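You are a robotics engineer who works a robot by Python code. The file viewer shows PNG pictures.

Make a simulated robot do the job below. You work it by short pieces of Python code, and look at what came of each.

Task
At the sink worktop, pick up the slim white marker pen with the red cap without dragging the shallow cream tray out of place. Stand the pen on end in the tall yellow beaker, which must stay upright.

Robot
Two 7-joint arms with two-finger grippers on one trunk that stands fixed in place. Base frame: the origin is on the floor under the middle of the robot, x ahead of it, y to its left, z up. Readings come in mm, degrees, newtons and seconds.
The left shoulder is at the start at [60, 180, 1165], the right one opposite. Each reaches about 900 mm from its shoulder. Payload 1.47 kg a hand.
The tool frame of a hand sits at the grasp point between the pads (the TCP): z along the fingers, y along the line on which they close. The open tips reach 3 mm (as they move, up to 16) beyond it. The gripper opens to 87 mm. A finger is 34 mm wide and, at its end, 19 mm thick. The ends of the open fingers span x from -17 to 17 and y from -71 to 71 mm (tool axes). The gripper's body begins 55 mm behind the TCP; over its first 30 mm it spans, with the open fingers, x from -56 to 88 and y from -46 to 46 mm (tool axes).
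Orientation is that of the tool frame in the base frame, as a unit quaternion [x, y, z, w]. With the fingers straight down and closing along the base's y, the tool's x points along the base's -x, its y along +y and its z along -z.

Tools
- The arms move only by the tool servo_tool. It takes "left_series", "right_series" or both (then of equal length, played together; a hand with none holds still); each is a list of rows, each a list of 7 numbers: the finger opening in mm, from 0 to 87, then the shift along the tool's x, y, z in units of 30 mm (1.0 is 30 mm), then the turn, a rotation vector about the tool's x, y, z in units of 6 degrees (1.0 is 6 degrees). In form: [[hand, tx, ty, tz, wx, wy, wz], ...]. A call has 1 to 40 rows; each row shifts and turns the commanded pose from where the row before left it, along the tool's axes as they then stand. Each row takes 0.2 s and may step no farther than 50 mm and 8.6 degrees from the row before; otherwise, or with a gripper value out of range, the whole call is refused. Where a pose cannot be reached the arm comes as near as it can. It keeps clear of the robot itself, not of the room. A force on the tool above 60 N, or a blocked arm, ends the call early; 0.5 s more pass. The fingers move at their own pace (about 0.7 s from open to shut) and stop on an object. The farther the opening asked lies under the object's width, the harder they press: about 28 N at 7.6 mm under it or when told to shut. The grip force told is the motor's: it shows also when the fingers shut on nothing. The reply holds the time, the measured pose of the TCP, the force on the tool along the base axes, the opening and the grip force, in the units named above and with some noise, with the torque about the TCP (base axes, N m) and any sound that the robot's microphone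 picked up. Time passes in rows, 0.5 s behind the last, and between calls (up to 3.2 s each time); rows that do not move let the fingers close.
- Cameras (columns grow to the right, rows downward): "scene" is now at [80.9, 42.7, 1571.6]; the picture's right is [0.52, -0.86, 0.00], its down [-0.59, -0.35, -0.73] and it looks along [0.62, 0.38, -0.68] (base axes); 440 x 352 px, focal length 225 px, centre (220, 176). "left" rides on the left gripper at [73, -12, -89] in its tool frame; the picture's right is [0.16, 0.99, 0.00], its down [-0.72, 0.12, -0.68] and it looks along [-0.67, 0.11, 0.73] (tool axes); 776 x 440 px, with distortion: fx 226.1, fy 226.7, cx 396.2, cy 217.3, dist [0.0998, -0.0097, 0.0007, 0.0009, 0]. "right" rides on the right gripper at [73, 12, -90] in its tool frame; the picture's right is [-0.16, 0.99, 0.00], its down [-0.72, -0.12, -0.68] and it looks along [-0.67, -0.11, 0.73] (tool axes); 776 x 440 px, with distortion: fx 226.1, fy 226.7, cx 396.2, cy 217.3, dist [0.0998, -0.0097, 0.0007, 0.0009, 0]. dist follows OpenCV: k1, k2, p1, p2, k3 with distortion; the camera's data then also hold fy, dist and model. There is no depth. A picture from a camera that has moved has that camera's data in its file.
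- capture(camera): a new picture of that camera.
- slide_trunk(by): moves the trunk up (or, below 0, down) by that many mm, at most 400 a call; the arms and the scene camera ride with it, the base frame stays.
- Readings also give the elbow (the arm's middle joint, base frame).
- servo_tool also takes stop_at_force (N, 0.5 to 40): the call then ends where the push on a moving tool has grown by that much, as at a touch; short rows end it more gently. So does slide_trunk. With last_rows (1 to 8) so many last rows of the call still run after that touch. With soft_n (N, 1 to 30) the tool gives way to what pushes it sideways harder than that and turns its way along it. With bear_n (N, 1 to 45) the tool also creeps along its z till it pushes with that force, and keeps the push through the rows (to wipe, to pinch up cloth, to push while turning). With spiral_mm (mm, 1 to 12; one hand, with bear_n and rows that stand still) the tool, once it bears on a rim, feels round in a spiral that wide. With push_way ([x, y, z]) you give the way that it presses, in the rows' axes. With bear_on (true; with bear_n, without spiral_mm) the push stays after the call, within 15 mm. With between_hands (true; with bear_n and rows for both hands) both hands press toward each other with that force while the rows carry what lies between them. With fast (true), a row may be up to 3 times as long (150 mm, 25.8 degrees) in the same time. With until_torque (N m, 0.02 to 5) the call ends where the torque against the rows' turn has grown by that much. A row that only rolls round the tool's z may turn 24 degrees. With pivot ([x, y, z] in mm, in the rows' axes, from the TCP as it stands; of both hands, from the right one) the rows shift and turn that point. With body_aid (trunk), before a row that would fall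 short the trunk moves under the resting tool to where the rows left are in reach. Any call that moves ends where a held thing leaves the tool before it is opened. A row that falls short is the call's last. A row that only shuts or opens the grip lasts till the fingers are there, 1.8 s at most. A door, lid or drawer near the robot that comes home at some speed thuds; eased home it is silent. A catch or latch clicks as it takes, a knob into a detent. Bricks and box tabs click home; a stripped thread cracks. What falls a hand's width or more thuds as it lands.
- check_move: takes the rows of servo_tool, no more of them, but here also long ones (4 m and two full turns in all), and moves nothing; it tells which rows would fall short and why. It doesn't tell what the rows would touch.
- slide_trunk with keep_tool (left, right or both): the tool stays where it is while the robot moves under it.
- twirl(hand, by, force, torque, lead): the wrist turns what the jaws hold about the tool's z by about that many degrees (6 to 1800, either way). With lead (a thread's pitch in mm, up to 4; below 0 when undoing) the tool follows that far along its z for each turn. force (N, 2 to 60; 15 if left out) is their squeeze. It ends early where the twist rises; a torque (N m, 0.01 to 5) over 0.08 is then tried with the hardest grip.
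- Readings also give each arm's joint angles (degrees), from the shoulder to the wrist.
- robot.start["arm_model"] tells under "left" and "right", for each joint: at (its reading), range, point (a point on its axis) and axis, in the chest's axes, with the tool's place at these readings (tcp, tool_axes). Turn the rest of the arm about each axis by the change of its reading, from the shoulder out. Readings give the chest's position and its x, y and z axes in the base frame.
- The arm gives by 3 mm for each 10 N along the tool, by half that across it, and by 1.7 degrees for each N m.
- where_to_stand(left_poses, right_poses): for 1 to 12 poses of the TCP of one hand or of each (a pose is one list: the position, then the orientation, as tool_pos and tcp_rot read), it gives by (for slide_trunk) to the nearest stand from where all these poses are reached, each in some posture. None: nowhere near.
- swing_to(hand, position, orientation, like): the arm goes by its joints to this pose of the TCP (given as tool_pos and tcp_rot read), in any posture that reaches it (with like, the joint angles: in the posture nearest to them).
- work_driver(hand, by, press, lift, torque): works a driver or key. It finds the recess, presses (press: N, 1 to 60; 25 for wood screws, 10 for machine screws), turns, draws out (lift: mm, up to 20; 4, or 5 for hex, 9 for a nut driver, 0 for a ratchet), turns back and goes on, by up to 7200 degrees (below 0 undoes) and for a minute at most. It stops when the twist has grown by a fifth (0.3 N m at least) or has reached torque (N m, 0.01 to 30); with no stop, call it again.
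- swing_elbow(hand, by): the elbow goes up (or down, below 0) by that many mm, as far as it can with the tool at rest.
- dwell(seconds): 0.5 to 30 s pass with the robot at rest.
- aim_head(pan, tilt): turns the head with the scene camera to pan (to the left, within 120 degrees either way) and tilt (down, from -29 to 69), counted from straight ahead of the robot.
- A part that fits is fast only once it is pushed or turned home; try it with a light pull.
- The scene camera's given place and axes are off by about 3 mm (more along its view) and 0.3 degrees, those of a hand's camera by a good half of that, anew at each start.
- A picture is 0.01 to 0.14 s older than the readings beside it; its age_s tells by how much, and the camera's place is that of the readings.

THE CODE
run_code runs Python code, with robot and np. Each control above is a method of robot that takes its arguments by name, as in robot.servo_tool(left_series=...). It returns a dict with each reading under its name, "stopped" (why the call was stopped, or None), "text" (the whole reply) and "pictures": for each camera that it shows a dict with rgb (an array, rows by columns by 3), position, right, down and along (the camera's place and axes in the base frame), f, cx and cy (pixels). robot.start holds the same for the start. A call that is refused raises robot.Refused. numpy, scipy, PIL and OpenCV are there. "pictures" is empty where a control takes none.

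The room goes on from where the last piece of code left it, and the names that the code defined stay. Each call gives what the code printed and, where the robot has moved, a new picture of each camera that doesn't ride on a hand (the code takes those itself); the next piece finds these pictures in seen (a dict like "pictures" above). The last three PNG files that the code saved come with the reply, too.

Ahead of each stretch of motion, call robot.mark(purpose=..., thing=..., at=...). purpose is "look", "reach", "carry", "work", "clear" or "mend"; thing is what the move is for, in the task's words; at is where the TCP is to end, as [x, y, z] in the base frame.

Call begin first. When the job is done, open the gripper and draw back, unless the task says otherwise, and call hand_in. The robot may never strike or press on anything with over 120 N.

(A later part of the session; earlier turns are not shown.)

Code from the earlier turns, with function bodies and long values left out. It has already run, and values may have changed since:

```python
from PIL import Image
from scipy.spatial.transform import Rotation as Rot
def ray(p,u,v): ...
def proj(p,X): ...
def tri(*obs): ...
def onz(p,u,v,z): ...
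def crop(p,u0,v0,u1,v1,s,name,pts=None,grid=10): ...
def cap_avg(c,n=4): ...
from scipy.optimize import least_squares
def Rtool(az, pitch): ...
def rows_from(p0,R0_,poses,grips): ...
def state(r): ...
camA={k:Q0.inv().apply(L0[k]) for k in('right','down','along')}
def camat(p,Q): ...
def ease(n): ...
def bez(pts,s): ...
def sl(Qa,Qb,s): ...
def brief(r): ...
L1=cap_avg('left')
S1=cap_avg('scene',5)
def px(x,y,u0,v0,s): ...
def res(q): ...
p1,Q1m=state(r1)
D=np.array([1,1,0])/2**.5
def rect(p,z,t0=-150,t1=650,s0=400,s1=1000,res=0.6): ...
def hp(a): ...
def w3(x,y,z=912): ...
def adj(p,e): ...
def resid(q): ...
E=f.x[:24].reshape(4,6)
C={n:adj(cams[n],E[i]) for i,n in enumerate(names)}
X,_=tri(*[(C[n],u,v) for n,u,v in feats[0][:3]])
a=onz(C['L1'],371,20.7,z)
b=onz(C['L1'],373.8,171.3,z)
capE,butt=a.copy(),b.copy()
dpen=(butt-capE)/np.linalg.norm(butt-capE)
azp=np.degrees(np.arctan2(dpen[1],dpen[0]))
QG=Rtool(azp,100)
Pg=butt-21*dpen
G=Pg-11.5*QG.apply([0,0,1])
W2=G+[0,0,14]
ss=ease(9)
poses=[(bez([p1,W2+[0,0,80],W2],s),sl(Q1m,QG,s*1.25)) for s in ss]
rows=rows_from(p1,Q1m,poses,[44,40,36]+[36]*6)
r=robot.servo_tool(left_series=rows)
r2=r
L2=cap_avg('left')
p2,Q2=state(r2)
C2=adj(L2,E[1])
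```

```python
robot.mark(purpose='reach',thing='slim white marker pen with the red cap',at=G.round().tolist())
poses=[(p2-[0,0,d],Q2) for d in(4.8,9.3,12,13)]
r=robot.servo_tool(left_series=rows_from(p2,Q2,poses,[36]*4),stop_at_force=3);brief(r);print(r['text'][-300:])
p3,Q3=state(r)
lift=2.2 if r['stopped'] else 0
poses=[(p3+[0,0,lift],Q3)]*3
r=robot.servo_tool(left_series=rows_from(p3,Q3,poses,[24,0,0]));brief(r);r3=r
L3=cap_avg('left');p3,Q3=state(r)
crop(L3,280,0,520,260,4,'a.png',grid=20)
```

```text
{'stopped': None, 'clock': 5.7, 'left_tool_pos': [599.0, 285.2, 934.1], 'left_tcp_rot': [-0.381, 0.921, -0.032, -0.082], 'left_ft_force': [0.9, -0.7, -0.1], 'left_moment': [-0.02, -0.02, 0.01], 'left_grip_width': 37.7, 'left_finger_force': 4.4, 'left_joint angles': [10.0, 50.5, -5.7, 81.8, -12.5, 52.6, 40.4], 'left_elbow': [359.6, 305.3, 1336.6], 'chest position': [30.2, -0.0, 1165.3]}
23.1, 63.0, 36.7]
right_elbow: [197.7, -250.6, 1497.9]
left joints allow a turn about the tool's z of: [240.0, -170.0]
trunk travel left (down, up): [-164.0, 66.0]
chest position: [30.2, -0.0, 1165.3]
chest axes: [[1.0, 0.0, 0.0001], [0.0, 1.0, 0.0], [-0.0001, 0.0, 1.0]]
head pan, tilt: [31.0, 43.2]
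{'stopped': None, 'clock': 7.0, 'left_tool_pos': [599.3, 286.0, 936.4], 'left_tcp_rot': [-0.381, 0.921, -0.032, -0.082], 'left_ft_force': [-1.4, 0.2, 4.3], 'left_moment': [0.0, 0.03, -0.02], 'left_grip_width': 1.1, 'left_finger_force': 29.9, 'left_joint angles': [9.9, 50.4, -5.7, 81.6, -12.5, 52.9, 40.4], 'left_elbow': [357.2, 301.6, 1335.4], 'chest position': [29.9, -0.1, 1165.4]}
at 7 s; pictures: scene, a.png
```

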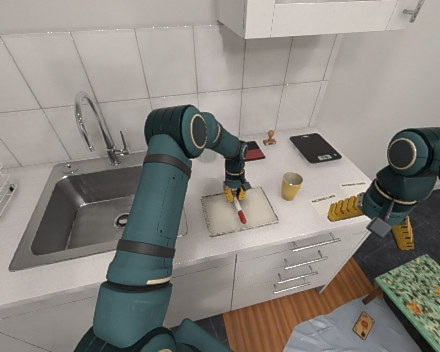

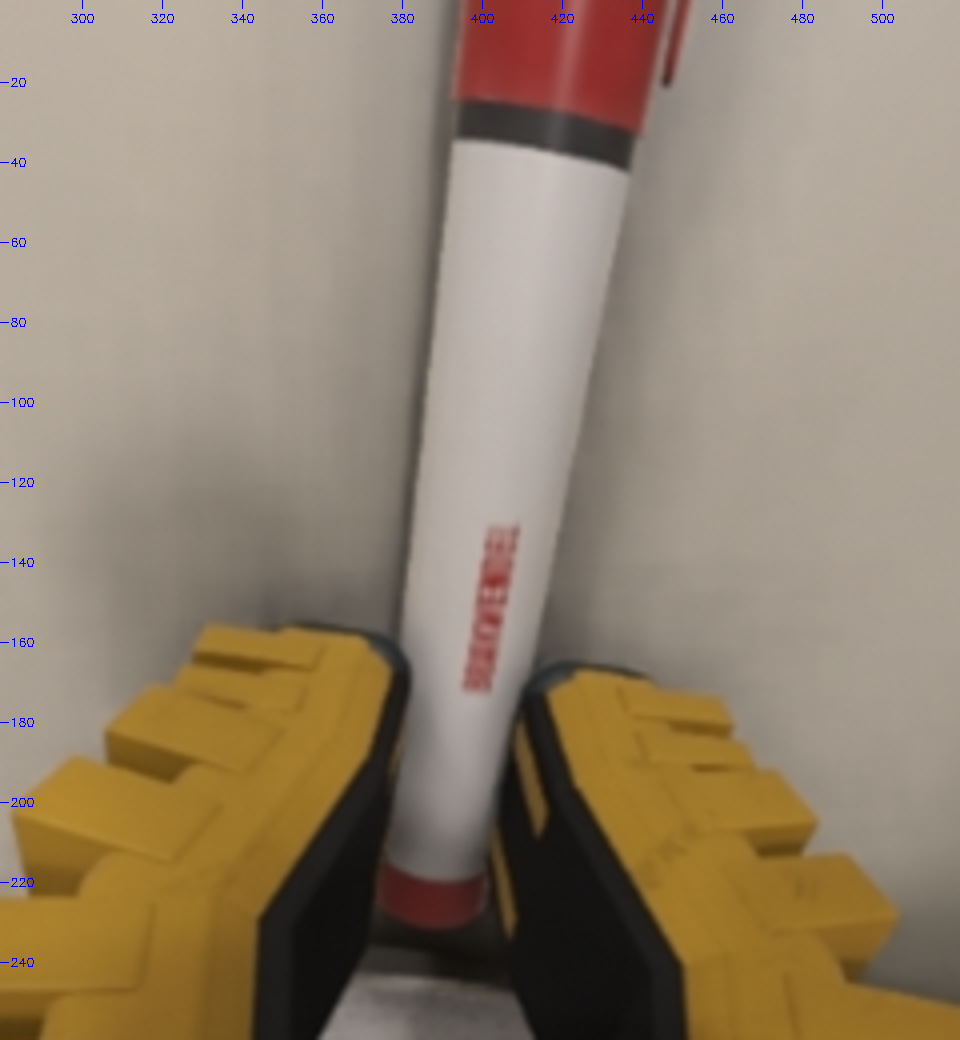

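```python
print(r3['text'])
L3b=cap_avg('left');S3=cap_avg('scene',5)
print(L3['position'],L3b['position'])
crop(L3b,330,140,470,270,8,'a.png')
crop(L2,330,140,470,270,8,'b.png')
crop(S3,210,170,265,230,16,'c.png')
```

```text
clock: 7.0
left_tool_pos: [599.3, 286.0, 936.4]
left_tcp_rot: [-0.381, 0.921, -0.032, -0.082]
left_ft_force: [-1.4, 0.2, 4.3]
left_mean force: [-0.01, 0.19, 1.84]
left_moment: [0.0, 0.03, -0.02]
left_grip_width: 1.1
left_finger_force: 29.9
left_joint angles: [9.9, 50.4, -5.7, 81.6, -12.5, 52.9, 40.4]
left_elbow: [357.2, 301.6, 1335.4]
right_tool_pos: [458.3, -74.4, 1182.9]
right_tcp_rot: [0.0, 1.0, 0.0, 0.0]
right_ft_force: [0.0, 0.0, -0.9]
right_mean force: [0.01, 0.07, -0.04]
right_moment: [0.03, -0.02, 0.01]
right_grip_width: 86.7
right_finger_force: 0.1
right_joint angles: [-17.0, 17.5, 7.4, 110.2, -23.1, 63.0, 36.7]
right_elbow: [197.7, -250.6, 1497.9]
left joints allow a turn about the tool's z of: [240.0, -170.0]
trunk travel left (down, up): [-164.0, 66.0]
chest position: [29.9, -0.1, 1165.4]
chest axes: [[1.0, 0.0, 0.0004], [0.0, 1.0, 0.0001], [-0.0004, -0.0001, 1.0]]
head pan, tilt: [31.0, 43.2]
[ 566.   237.4 1037. ] [ 566.   237.4 1037. ]
at 7 s; pictures: a.png, b.png, c.png
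```

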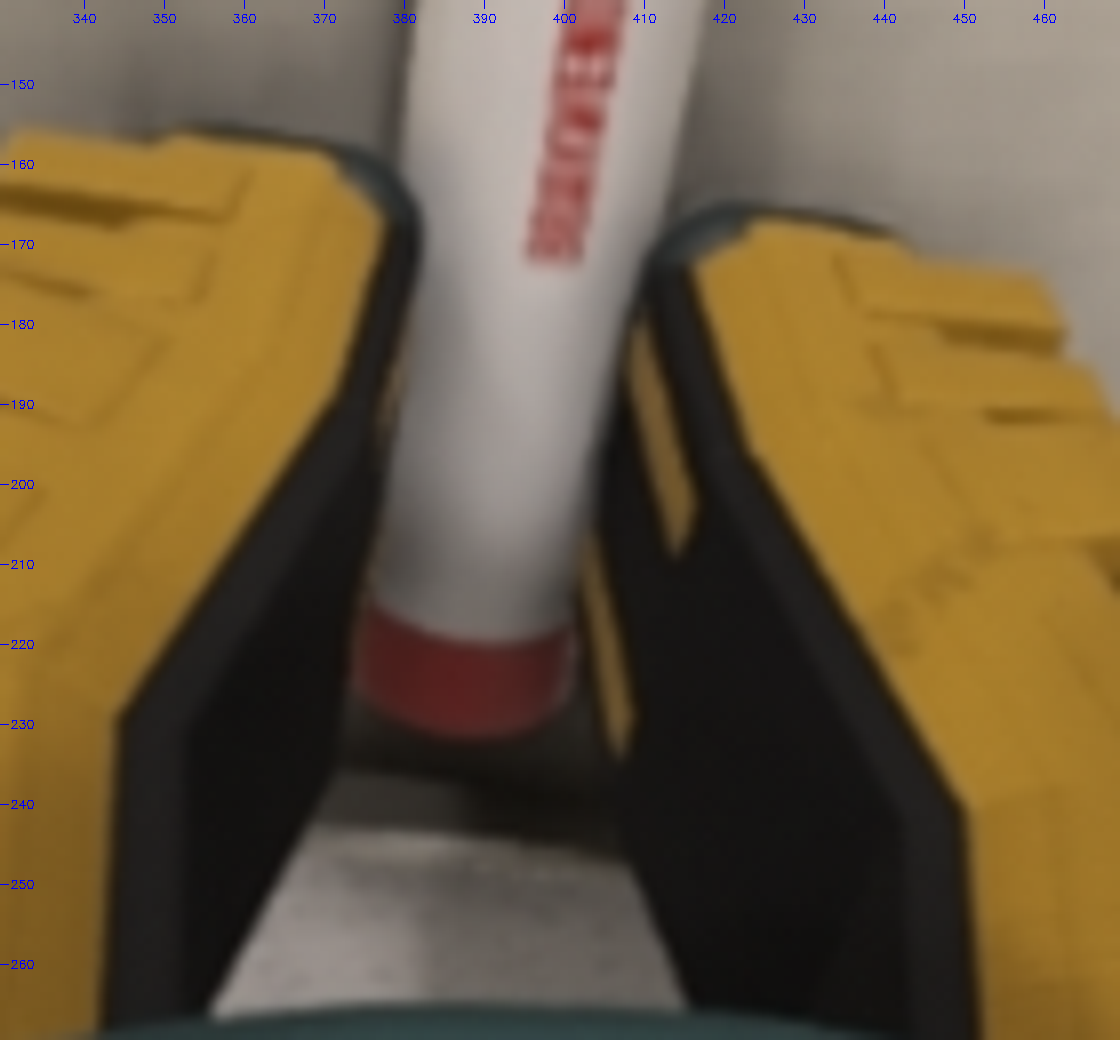

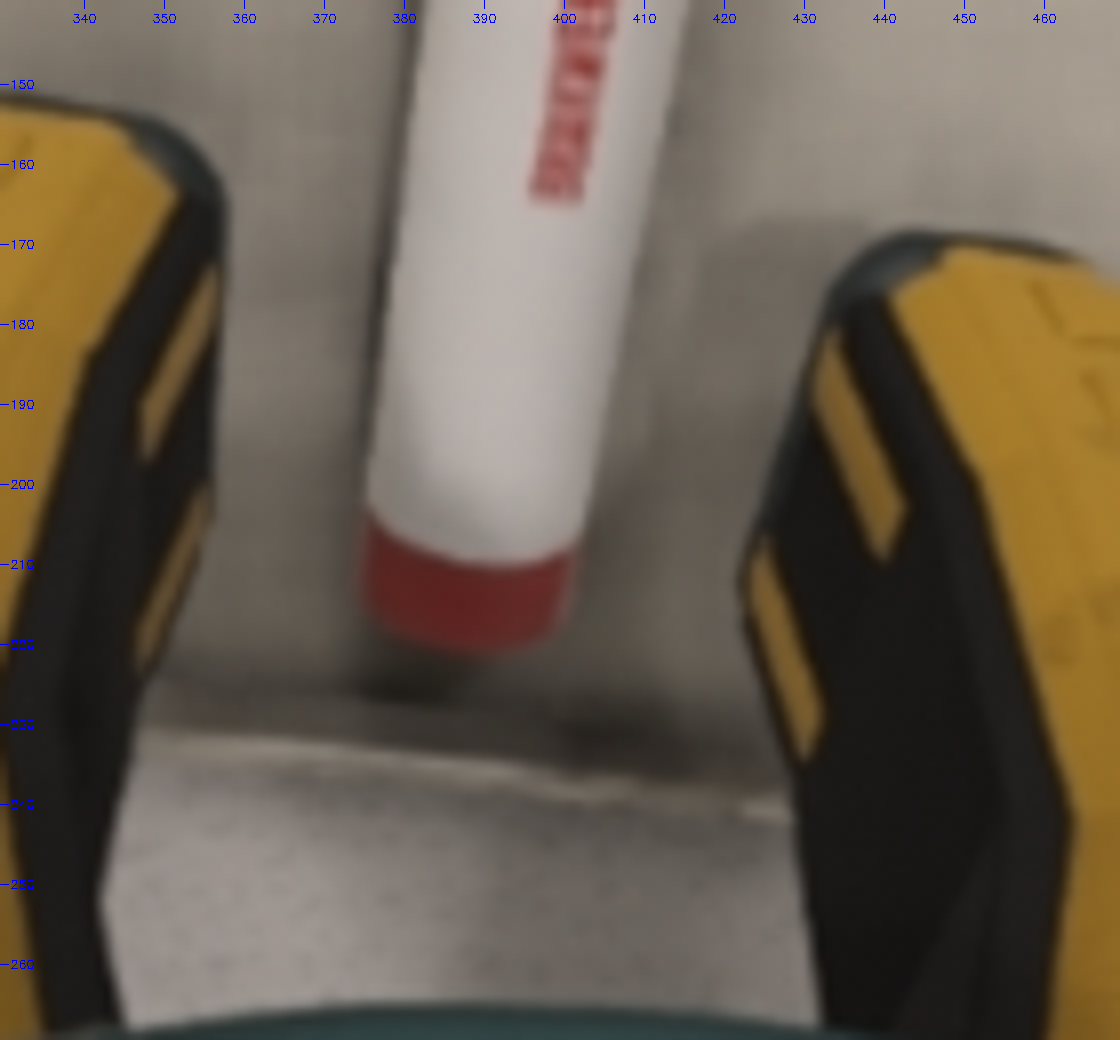

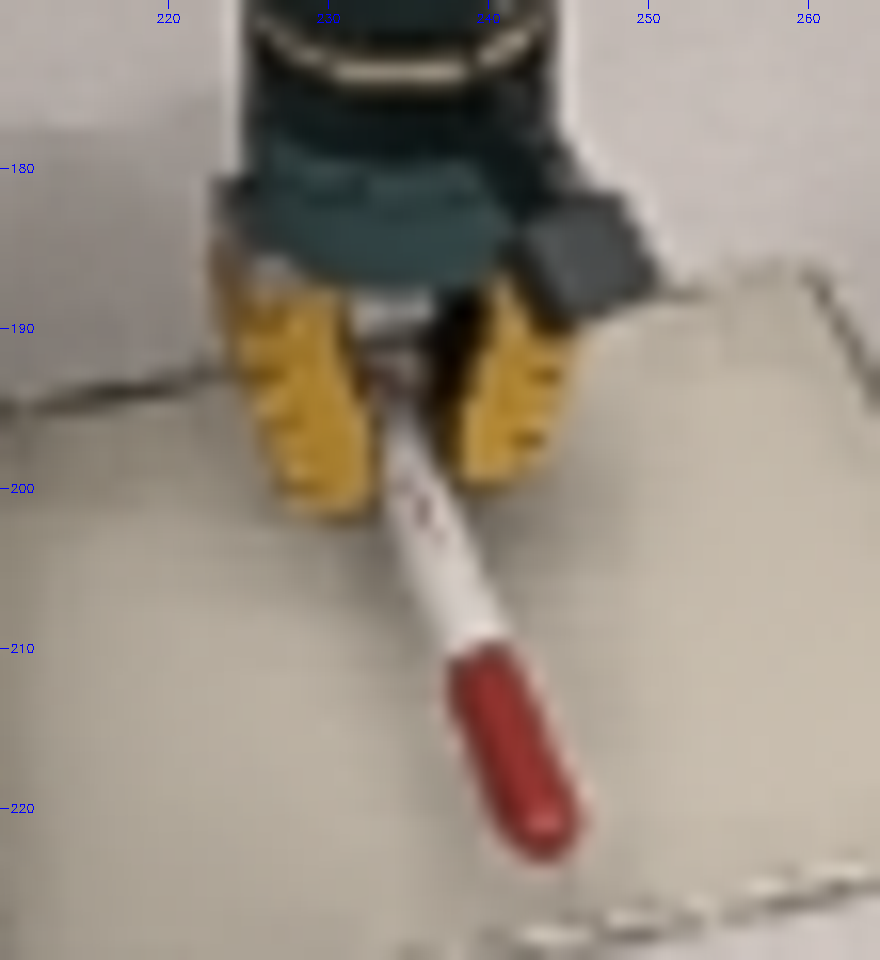

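```python
CT=dict(L1);CT['position']=np.array([73.5,-10.5,-89.3])
for k in camA: CT[k]=Q1m.inv().apply(L1[k])
def onx(u,v,x):
    o,d=ray(CT,u,v);return (o+d*(x-o[0])/d[0]).round(1)
def ony(u,v,y):
    o,d=ray(CT,u,v);return (o+d*(y-o[1])/d[1]).round(1)
for n,pts in(('49 R',[(453.5,177.5),(462,205),(467.5,242)]),('49 L',[(337,161),(329,185),(323.5,226)]),('37 R',[(440.7,176.3),(452,200),(463.7,242)]),('37 L',[(352,163.7),(340.5,184),(328,228)]),('now R',[(416,173),(424,197),(450,240.5)]),('now L',[(377.7,167),(371.3,189),(344.2,229)])):
    print(n,[onx(u,v,16).tolist() for u,v in pts])
# pen axis from its silhouette width (dia 16.6)
for v,(ul,ur),v2 in((45,(391.7,435.3),51),(100,(385.3,425.3),105),(150,(380.3,415.2),154)):
    o,d1=ray(CT,ul,v);o,d2=ray(CT,ur,v2);h=np.arccos(d1@d2)/2;d=(d1+d2)/np.linalg.norm(d1+d2)
    print(o+d*8.3/np.sin(h))
print(Q3.inv().apply(np.array([butt,Pg,capE])-p3))
```

```text
49 R [[16.0, 28.0, 8.2], [16.0, 27.6, -13.3], [16.0, 24.9, -34.7]]
49 L [[16.0, -29.4, 8.0], [16.0, -29.1, -11.5], [16.0, -25.9, -34.8]]
37 R [[16.0, 21.3, 7.8], [16.0, 23.7, -10.7], [16.0, 23.4, -34.9]]
37 L [[16.0, -22.4, 7.7], [16.0, -24.8, -9.7], [16.0, -24.3, -35.4]]
now R [[16.0, 8.8, 7.7], [16.0, 11.1, -11.1], [16.0, 18.4, -35.0]]
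now L [[16.0, -10.2, 8.1], [16.0, -11.9, -10.3], [16.0, -19.1, -35.1]]
[60.88921351 -1.7989669  19.96756216]
[44.41301766 -1.9277522  13.0996905 ]
[23.70073529 -1.61197759 11.06788132]
[[-2.07578859e+01 -9.80757372e-01  1.01157746e+01]
 [-8.28241631e-02 -9.58560173e-01  1.37956291e+01]
 [ 1.13241173e+02 -8.36893053e-01  3.39656207e+01]]
at 7 s; pictures: none, as the robot has not moved
```

```python
robot.mark(purpose='carry',thing='slim white marker pen with the red cap',at=[718,124,1033])
poses=[(p3+[0,0,d],Q3) for d in(3,10,20,30)]
r=robot.servo_tool(left_series=rows_from(p3,Q3,poses,[0]*4));brief(r);r4=r
L4=cap_avg('left');p4,Q4=state(r)
crop(L4,280,0,520,260,4,'a.png',grid=20)
```

```text
{'stopped': None, 'clock': 8.2, 'left_tool_pos': [598.6, 285.8, 964.0], 'left_tcp_rot': [-0.38, 0.921, -0.031, -0.081], 'left_ft_force': [0.3, 0.6, 0.5], 'left_moment': [0.01, 0.01, 0.02], 'left_grip_width': 0.0, 'left_finger_force': 30.3, 'left_joint angles': [8.9, 47.5, -5.7, 82.2, -12.3, 55.3, 40.7], 'left_elbow': [350.4, 299.4, 1352.1], 'chest position': [30.0, -0.1, 1165.3]}
at 8 s; pictures: scene, a.png
```

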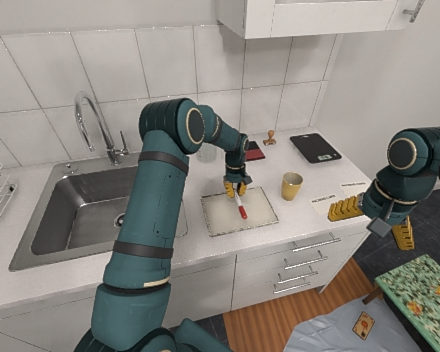

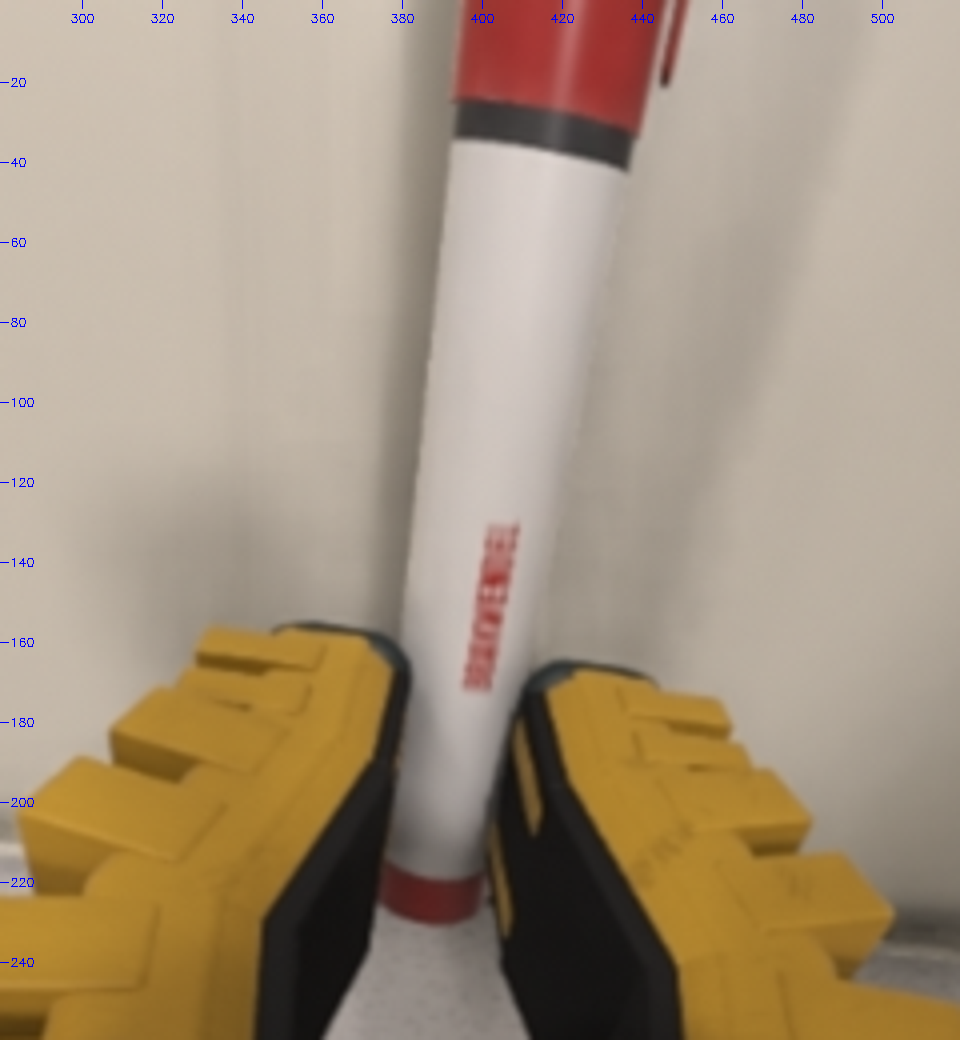

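```python
AM=robot.start['arm_model']['left'];CH=np.array([30.2,0,1165.3])
def fk(q):
    Rr=Rot.identity();t=np.zeros(3);pts=[]
    for i in range(7):
        ax=np.array(AM['axis'][i]);pt=np.array(AM['point'][i]);pts.append(Rr.apply(pt)+t+CH)
        Ri=Rot.from_rotvec(ax/np.linalg.norm(ax)*np.radians(q[i]-AM['at'][i]))
        t=t+Rr.apply(pt-Ri.apply(pt));Rr=Rr*Ri
    return Rr.apply(AM['tcp'])+t+CH,Rr*Rot.from_matrix(np.array(AM['tool_axes']).T),pts
q4=np.array(r4['left_joint angles']);print(fk(q4)[0],p4)
def ik(p,Q,q0,q3):
    def f(q):
        a,b,_=fk(q);return np.r_[a-p,np.degrees((b.inv()*Q).as_rotvec())*3,(q[2]-q3)]
    return least_squares(f,q0).x
tipT=np.array([113.2,-.5,32.6]);buttT=np.array([-20.8,-.5,9.])
BC=np.array([727.6,117,1006.])
for az in(0,-10,-20,-30,-40):
    QF=Rtool(az,10);o=[]
    for h in(1026,915):
        p=np.r_[BC[:2],h]-QF.apply(tipT);q=ik(p,QF,[0,30,-5,100,-12,-30,0],-5.7);o.append(q.round())
    print(az,p.round(),*o)
AZ=-25;QF=Rtool(AZ,10);W5=np.r_[BC[:2],1026]-QF.apply(tipT);q5=ik(W5,QF,[0,30,-5,100,-12,-30,0],-5.7)
N=20;poses=[];q=q4.copy()
for s in ease(N):
    p=bez([p4,p4+[5,-5,110],W5+[-35,50,28],W5],s);qq=q4+(q5-q4)*s
    def f(x):
        z=qq.copy();z[[0,1,3]]=x;return fk(z)[0]-p
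    qq[[0,1,3]]=least_squares(f,qq[[0,1,3]]).x
    _,Q,pts=fk(qq);poses.append((p,Q));tip=p+Q.apply(tipT)
    print(qq.round(),p.round(),'tip',tip.round(),round(np.linalg.norm(tip[:2]-BC[:2])),'wrist',pts[5].round())
rows=rows_from(p4,Q4,poses,[0]*N);print(np.linalg.norm(np.array(rows)[:,4:],axis=1).max()*6)
print(robot.check_move(left_series=rows)['text'])
```

```text
[598.60194561 285.28182082 964.84165638] [598.6 285.8 964. ]
0 [ 715.  118. 1032.] [-12.  40.  -6. 109.  14. -49. -24.] [ -7.  54.  -6. 106.   8. -60. -18.]
-10 [ 715.  120. 1032.] [ -8.  38.  -6. 109.  -4. -44. -14.] [ -3.  52.  -6. 106.  -8. -56. -13.]
-20 [ 716.  122. 1032.] [ -4.  38.  -6. 107. -25. -41.  -1.] [  0.  51.  -6. 105. -25. -53.  -5.]
-30 [ 717.  124. 1032.] [ -1.  38.  -6. 103. -47. -41.  13.] [  4.  51.  -6. 101. -43. -51.   5.]
-40 [ 718.  125. 1032.] [  2.  40.  -6.  98. -67. -44.  28.] [  7.  52.  -6.  95. -62. -51.  17.]
[  9.  46.  -6.  84. -13.  53.  40.] [599. 285. 971.] tip [515. 204. 955.] 230 wrist [ 617.  307. 1162.]
[  8.  44.  -6.  86. -14.  50.  39.] [600. 284. 981.] tip [515. 206. 960.] 230 wrist [ 608.  304. 1173.]
[  7.  41.  -6.  89. -14.  46.  37.] [602. 282. 994.] tip [515. 207. 966.] 231 wrist [ 598.  300. 1185.]
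[  6.  39.  -6.  92. -16.  42.  36.] [ 605.  278. 1008.] tip [517. 208. 973.] 229 wrist [ 586.  294. 1199.]
[  5.  36.  -6.  95. -17.  37.  34.] [ 608.  273. 1024.] tip [521. 208. 980.] 226 wrist [ 574.  288. 1213.]
[  4.  33.  -6.  98. -18.  32.  32.] [ 614.  266. 1041.] tip [527. 207. 987.] 219 wrist [ 561.  280. 1226.]
[  3.  31.  -6. 101. -19.  26.  30.] [ 620.  257. 1058.] tip [537. 204. 994.] 210 wrist [ 550.  272. 1236.]
[  2.  29.  -6. 104. -21.  20.  28.] [ 628.  246. 1075.] tip [ 549.  201. 1001.] 198 wrist [ 539.  264. 1245.]
[  1.  27.  -6. 106. -23.  14.  26.] [ 637.  234. 1091.] tip [ 563.  195. 1007.] 182 wrist [ 531.  255. 1250.]
[ -0.  27.  -6. 107. -24.   7.  23.] [ 646.  221. 1105.] tip [ 580.  189. 1013.] 164 wrist [ 525.  247. 1252.]
[ -1.  26.  -6. 108. -26.   1.  21.] [ 656.  207. 1118.] tip [ 598.  181. 1019.] 144 wrist [ 521.  239. 1251.]
[ -2.  27.  -6. 109. -27.  -6.  19.] [ 666.  194. 1129.] tip [ 618.  173. 1023.] 123 wrist [ 520.  232. 1248.]
[ -2.  28.  -6. 109. -29. -12.  16.] [ 676.  180. 1137.] tip [ 637.  164. 1027.] 102 wrist [ 521.  225. 1242.]
[ -3.  29.  -6. 109. -30. -17.  14.] [ 685.  168. 1143.] tip [ 656.  155. 1029.] 81 wrist [ 523.  220. 1234.]
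[ -3.  31.  -6. 108. -31. -23.  12.] [ 693.  156. 1146.] tip [ 673.  146. 1031.] 62 wrist [ 527.  215. 1224.]
[ -3.  32.  -6. 108. -33. -28.  11.] [ 700.  146. 1148.] tip [ 689.  138. 1031.] 44 wrist [ 531.  211. 1213.]
[ -3.  34.  -6. 107. -34. -32.   9.] [ 706.  138. 1148.] tip [ 702.  131. 1030.] 29 wrist [ 535.  208. 1203.]
[ -3.  36.  -6. 106. -35. -36.   8.] [ 711.  131. 1147.] tip [ 713.  125. 1029.] 17 wrist [ 539.  205. 1192.]
[ -2.  37.  -6. 106. -35. -39.   7.] [ 714.  126. 1145.] tip [ 722.  120. 1027.] 7 wrist [ 542.  204. 1183.]
[ -2.  38.  -6. 105. -36. -41.   6.] [ 717.  123. 1143.] tip [ 728.  117. 1026.] 0 wrist [ 545.  203. 1177.]
7.668630897608012
every row is in reach
at 8 s; pictures: scene
```

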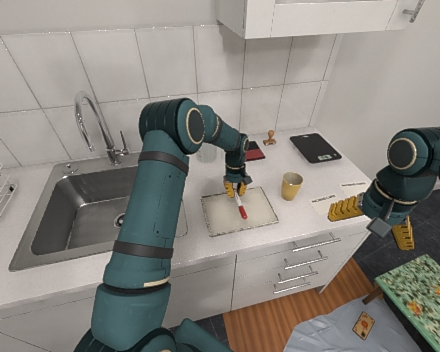

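```python
robot.mark(purpose='carry',thing='slim white marker pen with the red cap, into the tall yellow beaker',at=[717,123,1032])
r=robot.servo_tool(left_series=rows);brief(r);r5=r
L5=cap_avg('left');S5=cap_avg('scene',5);p5,Q5=state(r)
print('tip',p5+Q5.apply(tipT),'butt',p5+Q5.apply(buttT))
Image.fromarray(L5['rgb']).resize((1552,880),Image.LANCZOS).save('left.png')
cs=adj(S5,E[3])
crop(S5,240,110,330,215,10,'a.png',pts=proj(cs,[p5+Q5.apply(tipT),p5+Q5.apply(buttT),BC]))
crop(L5,280,0,520,260,4,'b.png',grid=20)
```

```text
{'stopped': 'stopped in row 5 (left hand): the held thing left the tool; the commanded pose is now the measured one', 'clock': 9.5, 'left_tool_pos': [606.4, 274.1, 1018.2], 'left_tcp_rot': [-0.292, 0.952, -0.061, 0.066], 'left_ft_force': [-0.5, 0.7, 0.7], 'left_moment': [-0.01, -0.03, 0.0], 'left_grip_width': 0.0, 'left_finger_force': 17.9, 'left_joint angles': [6.4, 36.5, -4.5, 94.7, -17.6, 38.2, 35.5], 'left_elbow': [305.2, 299.7, 1409.4], 'chest position': [29.8, -0.1, 1165.4]}
tip [519.03108484 207.28862046 976.00803125] butt [ 625.19664681  284.72615078 1011.29630619]
at 10 s; pictures: scene, left.png, a.png, b.png
```

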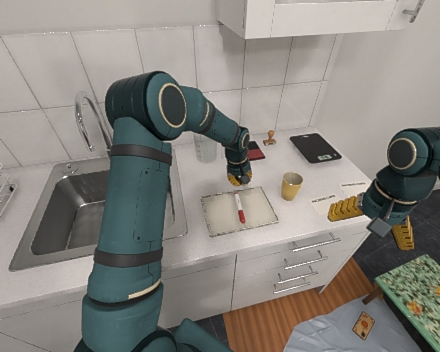

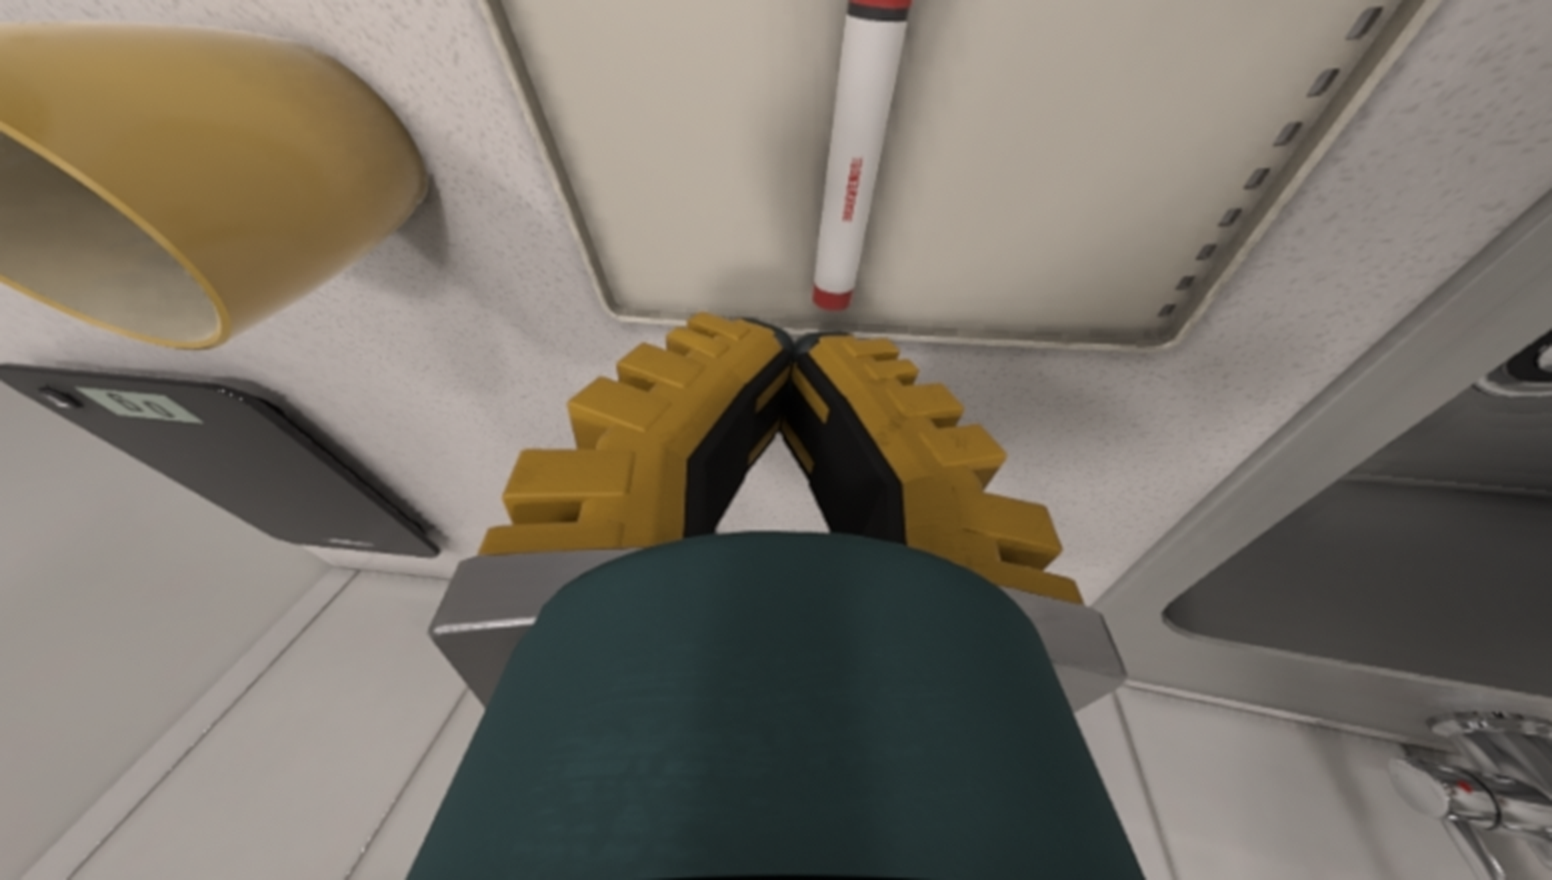

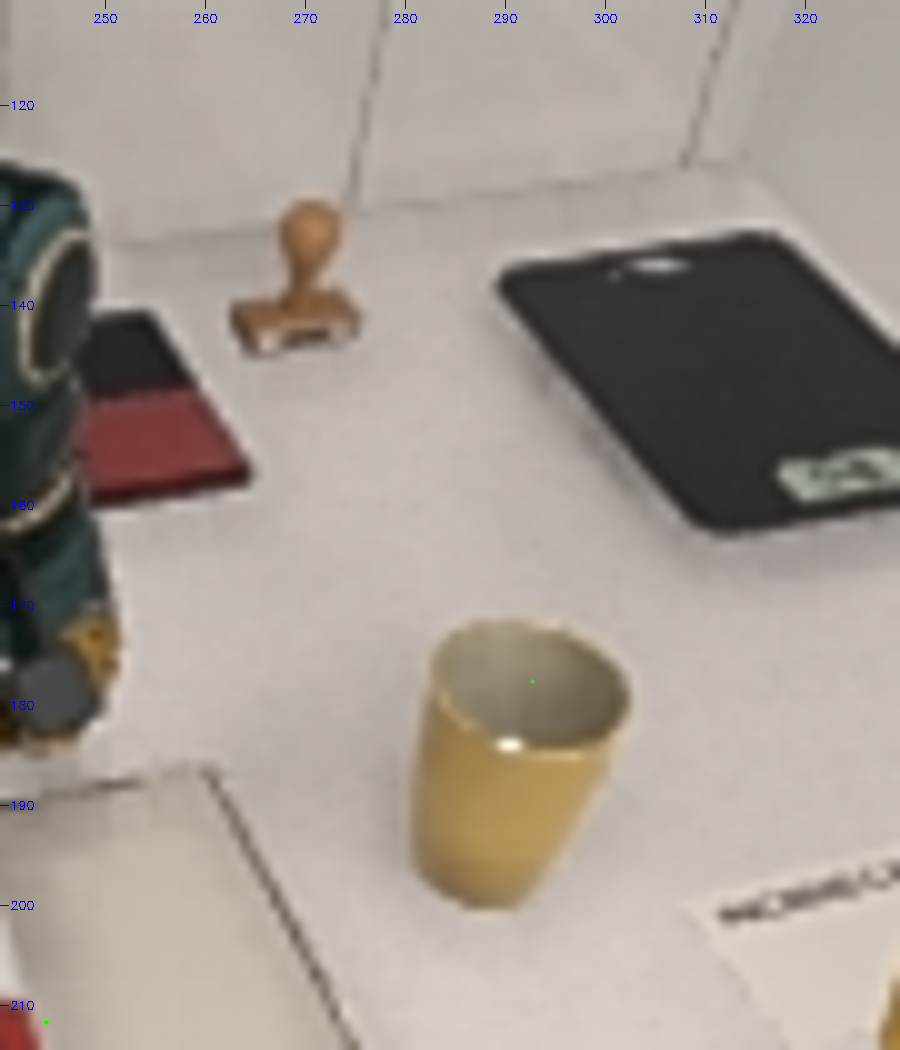

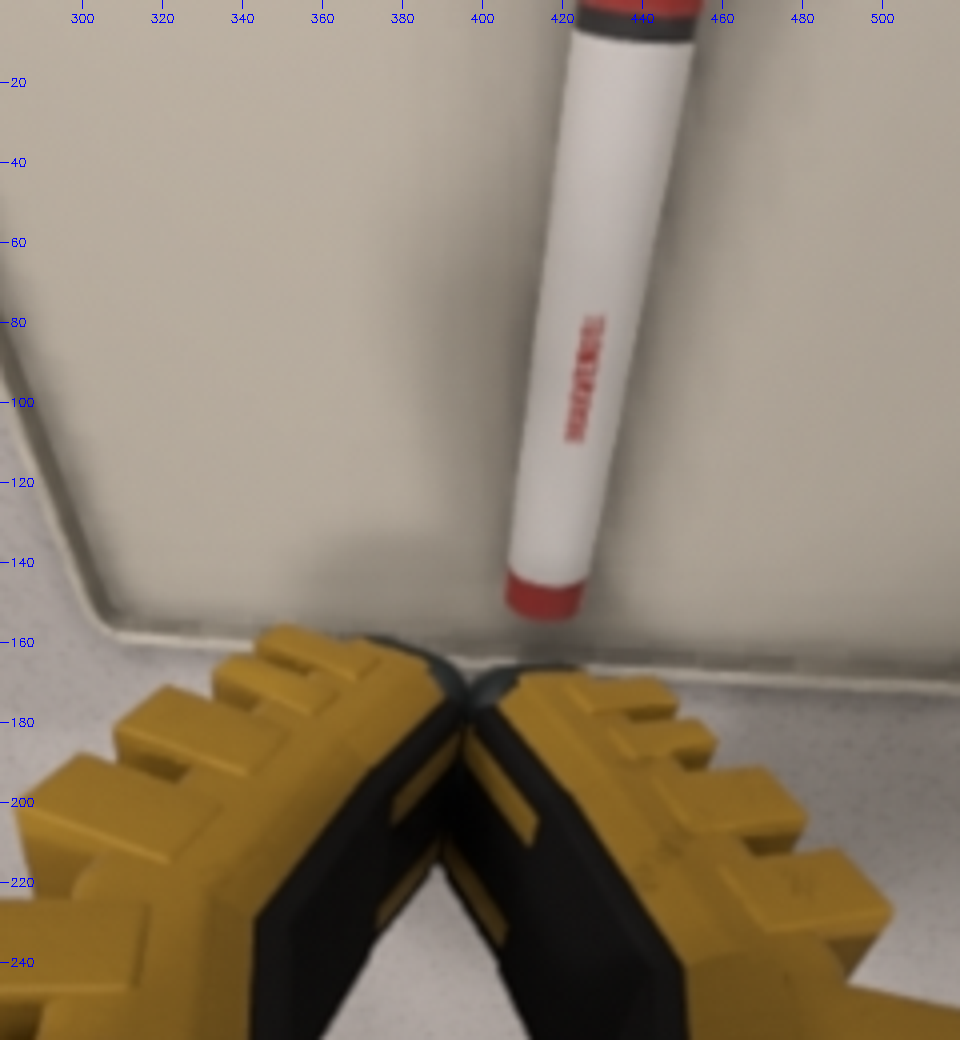

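```python
print(r5['text'][:400])
L5=cap_avg('left');S5=cap_avg('scene',5)
C5=adj(L5,E[1]);cs=adj(S5,E[3])
z=923
e1=(onz(C5,422.7,9,z)+onz(C5,452.8,11,z))/2;e2=(onz(C5,406.3,141,z)+onz(C5,426.5,143,z))/2
dpen=(e2-e1)/np.linalg.norm(e2-e1);azp=np.degrees(np.arctan2(dpen[1],dpen[0]))
br=onz(C5,416.3,145.6,z+8.3);rg=onz(C5,438,9.8,z+8.3)
br1=onz(C['L1'],373.7,167.3,z+8.3);off=(butt-br1)@D
butt2=e2+dpen*((br-e2)@dpen+off)
print(azp,e1,e2,'butt',butt2,off,np.linalg.norm(br-rg))
crop(S5,190,160,320,245,10,'a.png',pts=list(proj(cs,[butt2,butt2-136*dpen]))+[(209.7,236),(200.8,196.3),(260,186),(278,221)])
Image.fromarray(np.hstack([rect(C['L1'],920,60,400,480,720,.5),rect(C5,920,60,400,480,720,.5)])).save('b.png')
th=np.linspace(0,6.28,60);rim=np.stack([BC[0]+34.8*np.cos(th),BC[1]+34.8*np.sin(th),th*0+BC[2]],1)
crop(L5,0,0,240,200,5,'c.png',pts=proj(C5,rim),grid=20)
```

```text
clock: 9.5
left_tool_pos: [606.4, 274.1, 1018.2]
left_tcp_rot: [-0.292, 0.952, -0.061, 0.066]
left_ft_force: [-0.5, 0.7, 0.7]
left_moment: [-0.01, -0.03, 0.0]
left_grip_width: 0.0
left_finger_force: 17.9
left_joint angles: [6.4, 36.5, -4.5, 94.7, -17.6, 38.2, 35.5]
left_elbow: [305.2, 299.7, 1409.4]
right_tool_pos: [459.3, -74.2, 1182.4]
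right_tcp_rot: [0.0, 1.0, 0.0, 0.0]
right_ft_force: [0.5, -0
38.22870526695177 [554.98120924 239.20473419 923.        ] [616.34891167 287.54615798 923.        ] butt [621.14401929 291.32342714 923.        ] 7.55346051689095 77.66772127174717
at 10 s; pictures: a.png, b.png, c.png
```

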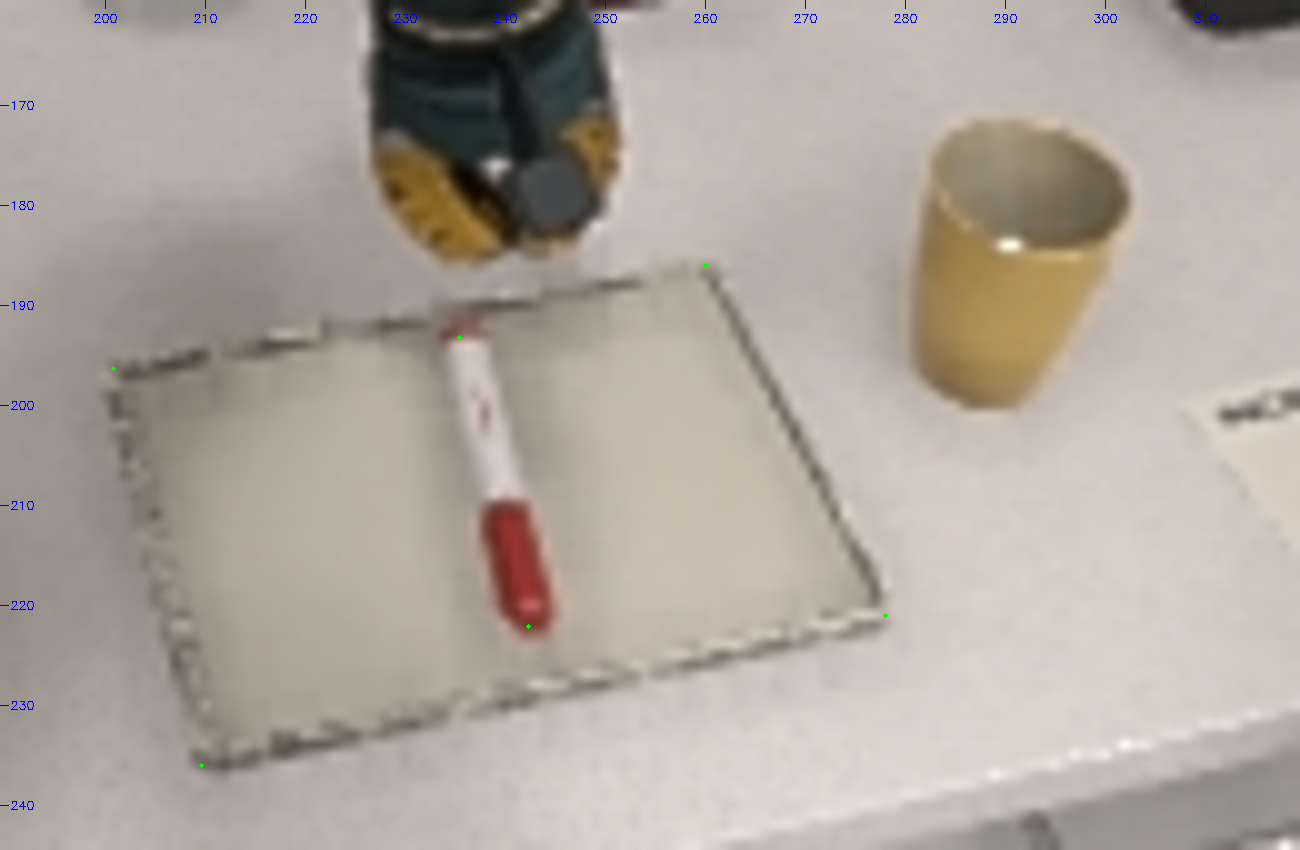

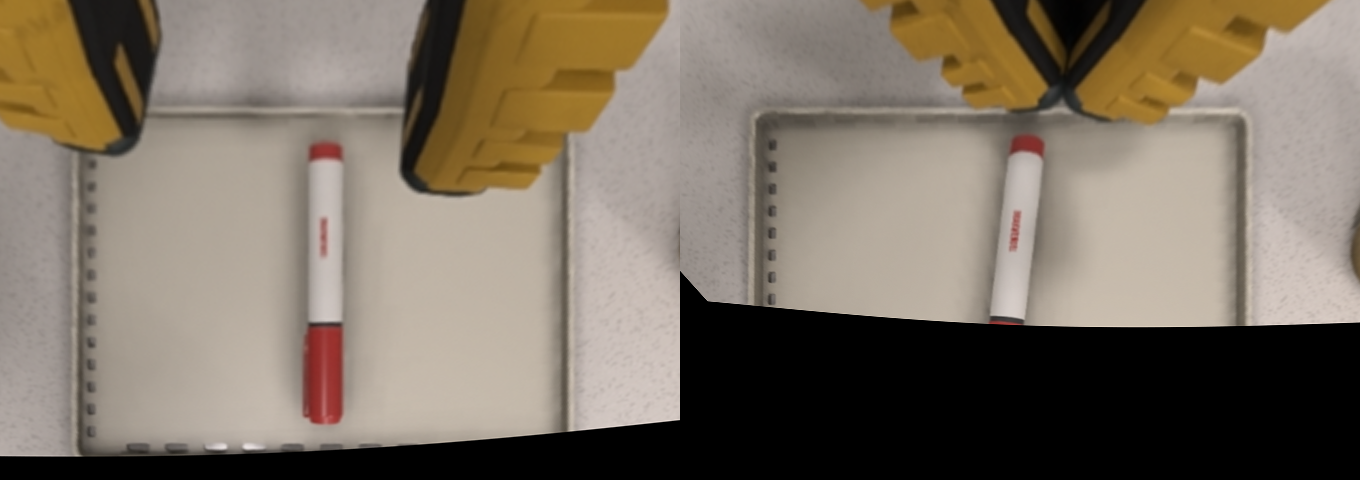

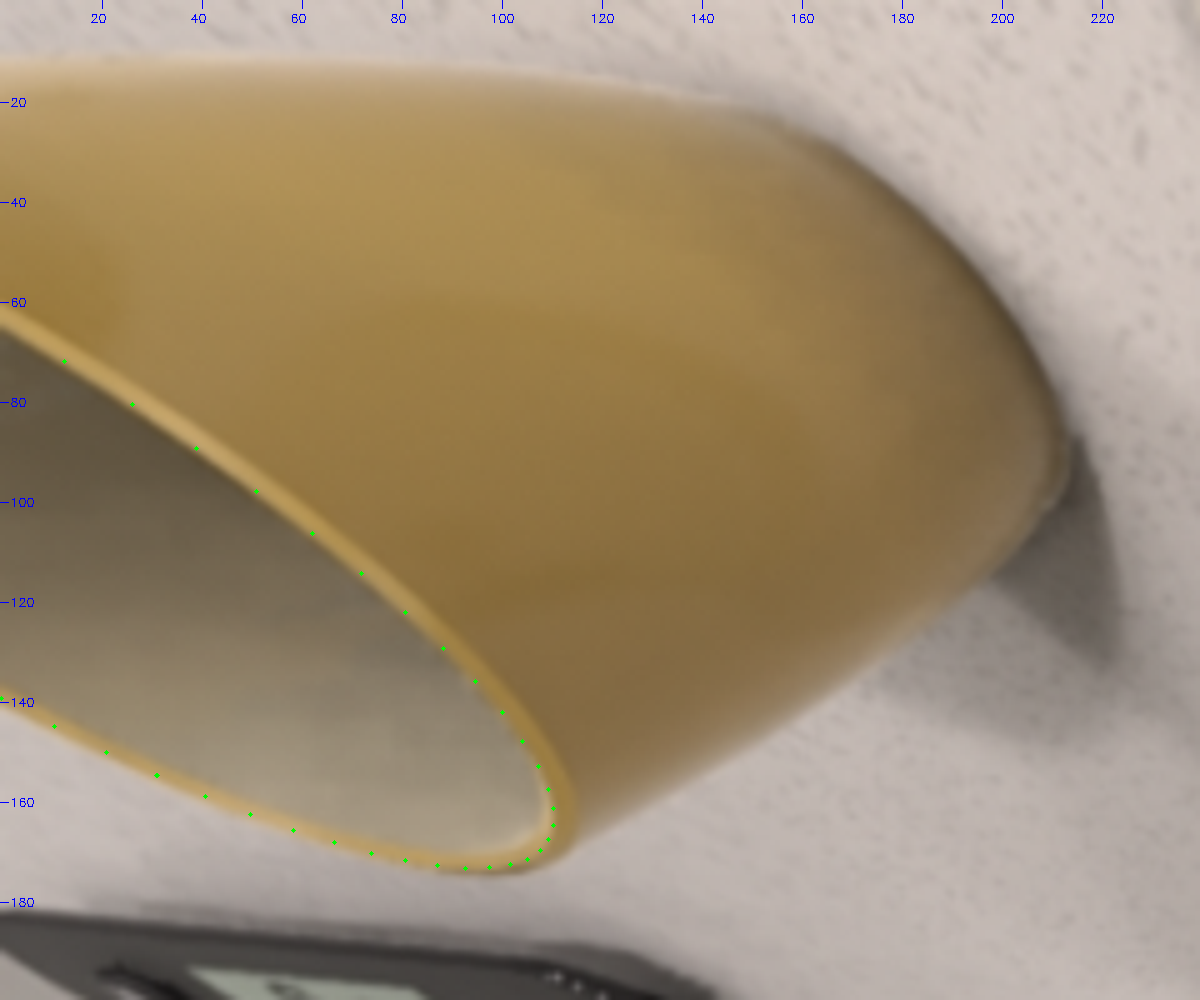

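```python
QG=Rtool(azp,90);Pg=butt2-20.5*dpen;W6=np.r_[Pg[:2],938.]
ss=ease(7)
poses=[(bez([p5,W6+[0,0,45],W6],s),sl(Q5,QG,s*1.3)) for s in ss]
robot.mark(purpose='mend',thing='slim white marker pen with the red cap',at=[round(Pg[0]),round(Pg[1]),931])
r=robot.servo_tool(left_series=rows_from(p5,Q5,poses,[34]*7));brief(r)
p6,Q6=state(r)
L6=cap_avg('left',2)
if not r['stopped'] and abs(r['left_ft_force'][2])<3:
    poses=[(p6-[0,0,d],Q6) for d in(2.5,4.5,6,7.2,8.4,9.6,10.8,12,13.2,14.4)]
    r=robot.servo_tool(left_series=rows_from(p6,Q6,poses,[34]*len(poses)),stop_at_force=2);brief(r)
r7=r;p7,Q7=state(r);L7=cap_avg('left');print(L7['position'])
crop(L7,280,0,520,260,4,'a.png',grid=20)
```

```text
{'stopped': None, 'clock': 11.4, 'left_tool_pos': [606.1, 279.3, 940.0], 'left_tcp_rot': [-0.326, 0.945, -0.001, -0.001], 'left_ft_force': [-0.5, 0.2, 0.4], 'left_moment': [-0.04, 0.03, 0.0], 'left_grip_width': 35.6, 'left_finger_force': 4.2, 'left_joint angles': [4.5, 48.1, -9.5, 88.0, -18.9, 42.0, 41.3], 'left_elbow': [353.8, 281.4, 1358.5], 'chest position': [30.3, -0.0, 1165.3]}
{'stopped': "stopped in row 8 (left hand): the force on the tool changed by as much as was asked; the commanded pose now lies on the row's line, as far along as the tool got", 'clock': 13.5, 'left_tool_pos': [605.8, 279.7, 929.0], 'left_tcp_rot': [-0.326, 0.945, -0.001, 0.0], 'left_ft_force': [0.0, -0.4, 1.3], 'left_moment': [0.01, 0.0, -0.02], 'left_grip_width': 35.6, 'left_finger_force': 4.3, 'left_joint angles': [4.7, 49.0, -9.6, 88.0, -18.9, 41.1, 41.4], 'left_elbow': [360.9, 283.4, 1351.0], 'chest position': [30.2, -0.0, 1165.3]}
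[ 554.5  223.  1019.9]
at 14 s; pictures: scene, a.png
```

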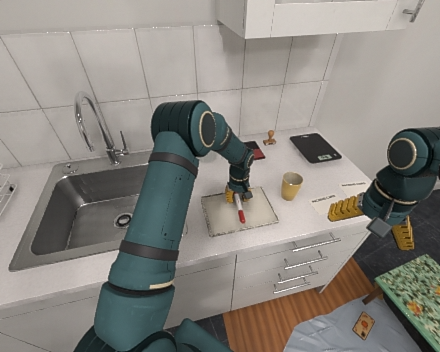

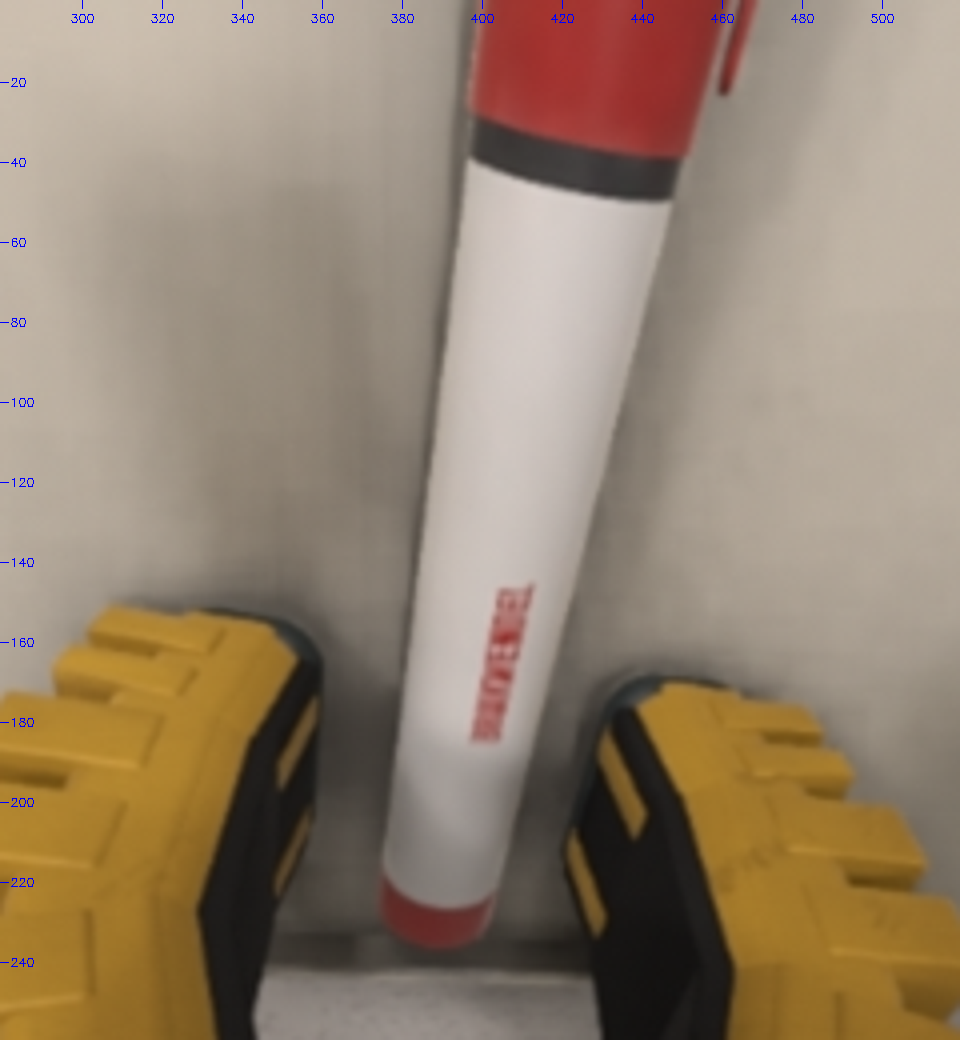

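```python
r=robot.servo_tool(left_series=[[22,0,0,0,0,0,0],[4,0,0,0,0,0,0]]);brief(r);r8=r
p8,Q8=state(r);L8=cap_avg('left');print(L8['position'])
crop(L8,280,0,520,260,4,'a.png',grid=20)
crop(L8,330,140,470,270,8,'b.png')
```

```text
{'stopped': None, 'clock': 14.7, 'left_tool_pos': [606.0, 278.3, 931.5], 'left_tcp_rot': [-0.326, 0.945, -0.001, -0.001], 'left_ft_force': [-0.6, 0.7, 2.4], 'left_moment': [-0.03, 0.03, 0.0], 'left_grip_width': 12.4, 'left_finger_force': 20.3, 'left_joint angles': [4.7, 48.9, -9.6, 88.0, -18.9, 41.2, 41.4], 'left_elbow': [358.7, 281.6, 1354.8], 'chest position': [30.1, -0.1, 1165.4]}
[ 553.6  223.8 1021.5]
at 15 s; pictures: scene, a.png, b.png
```

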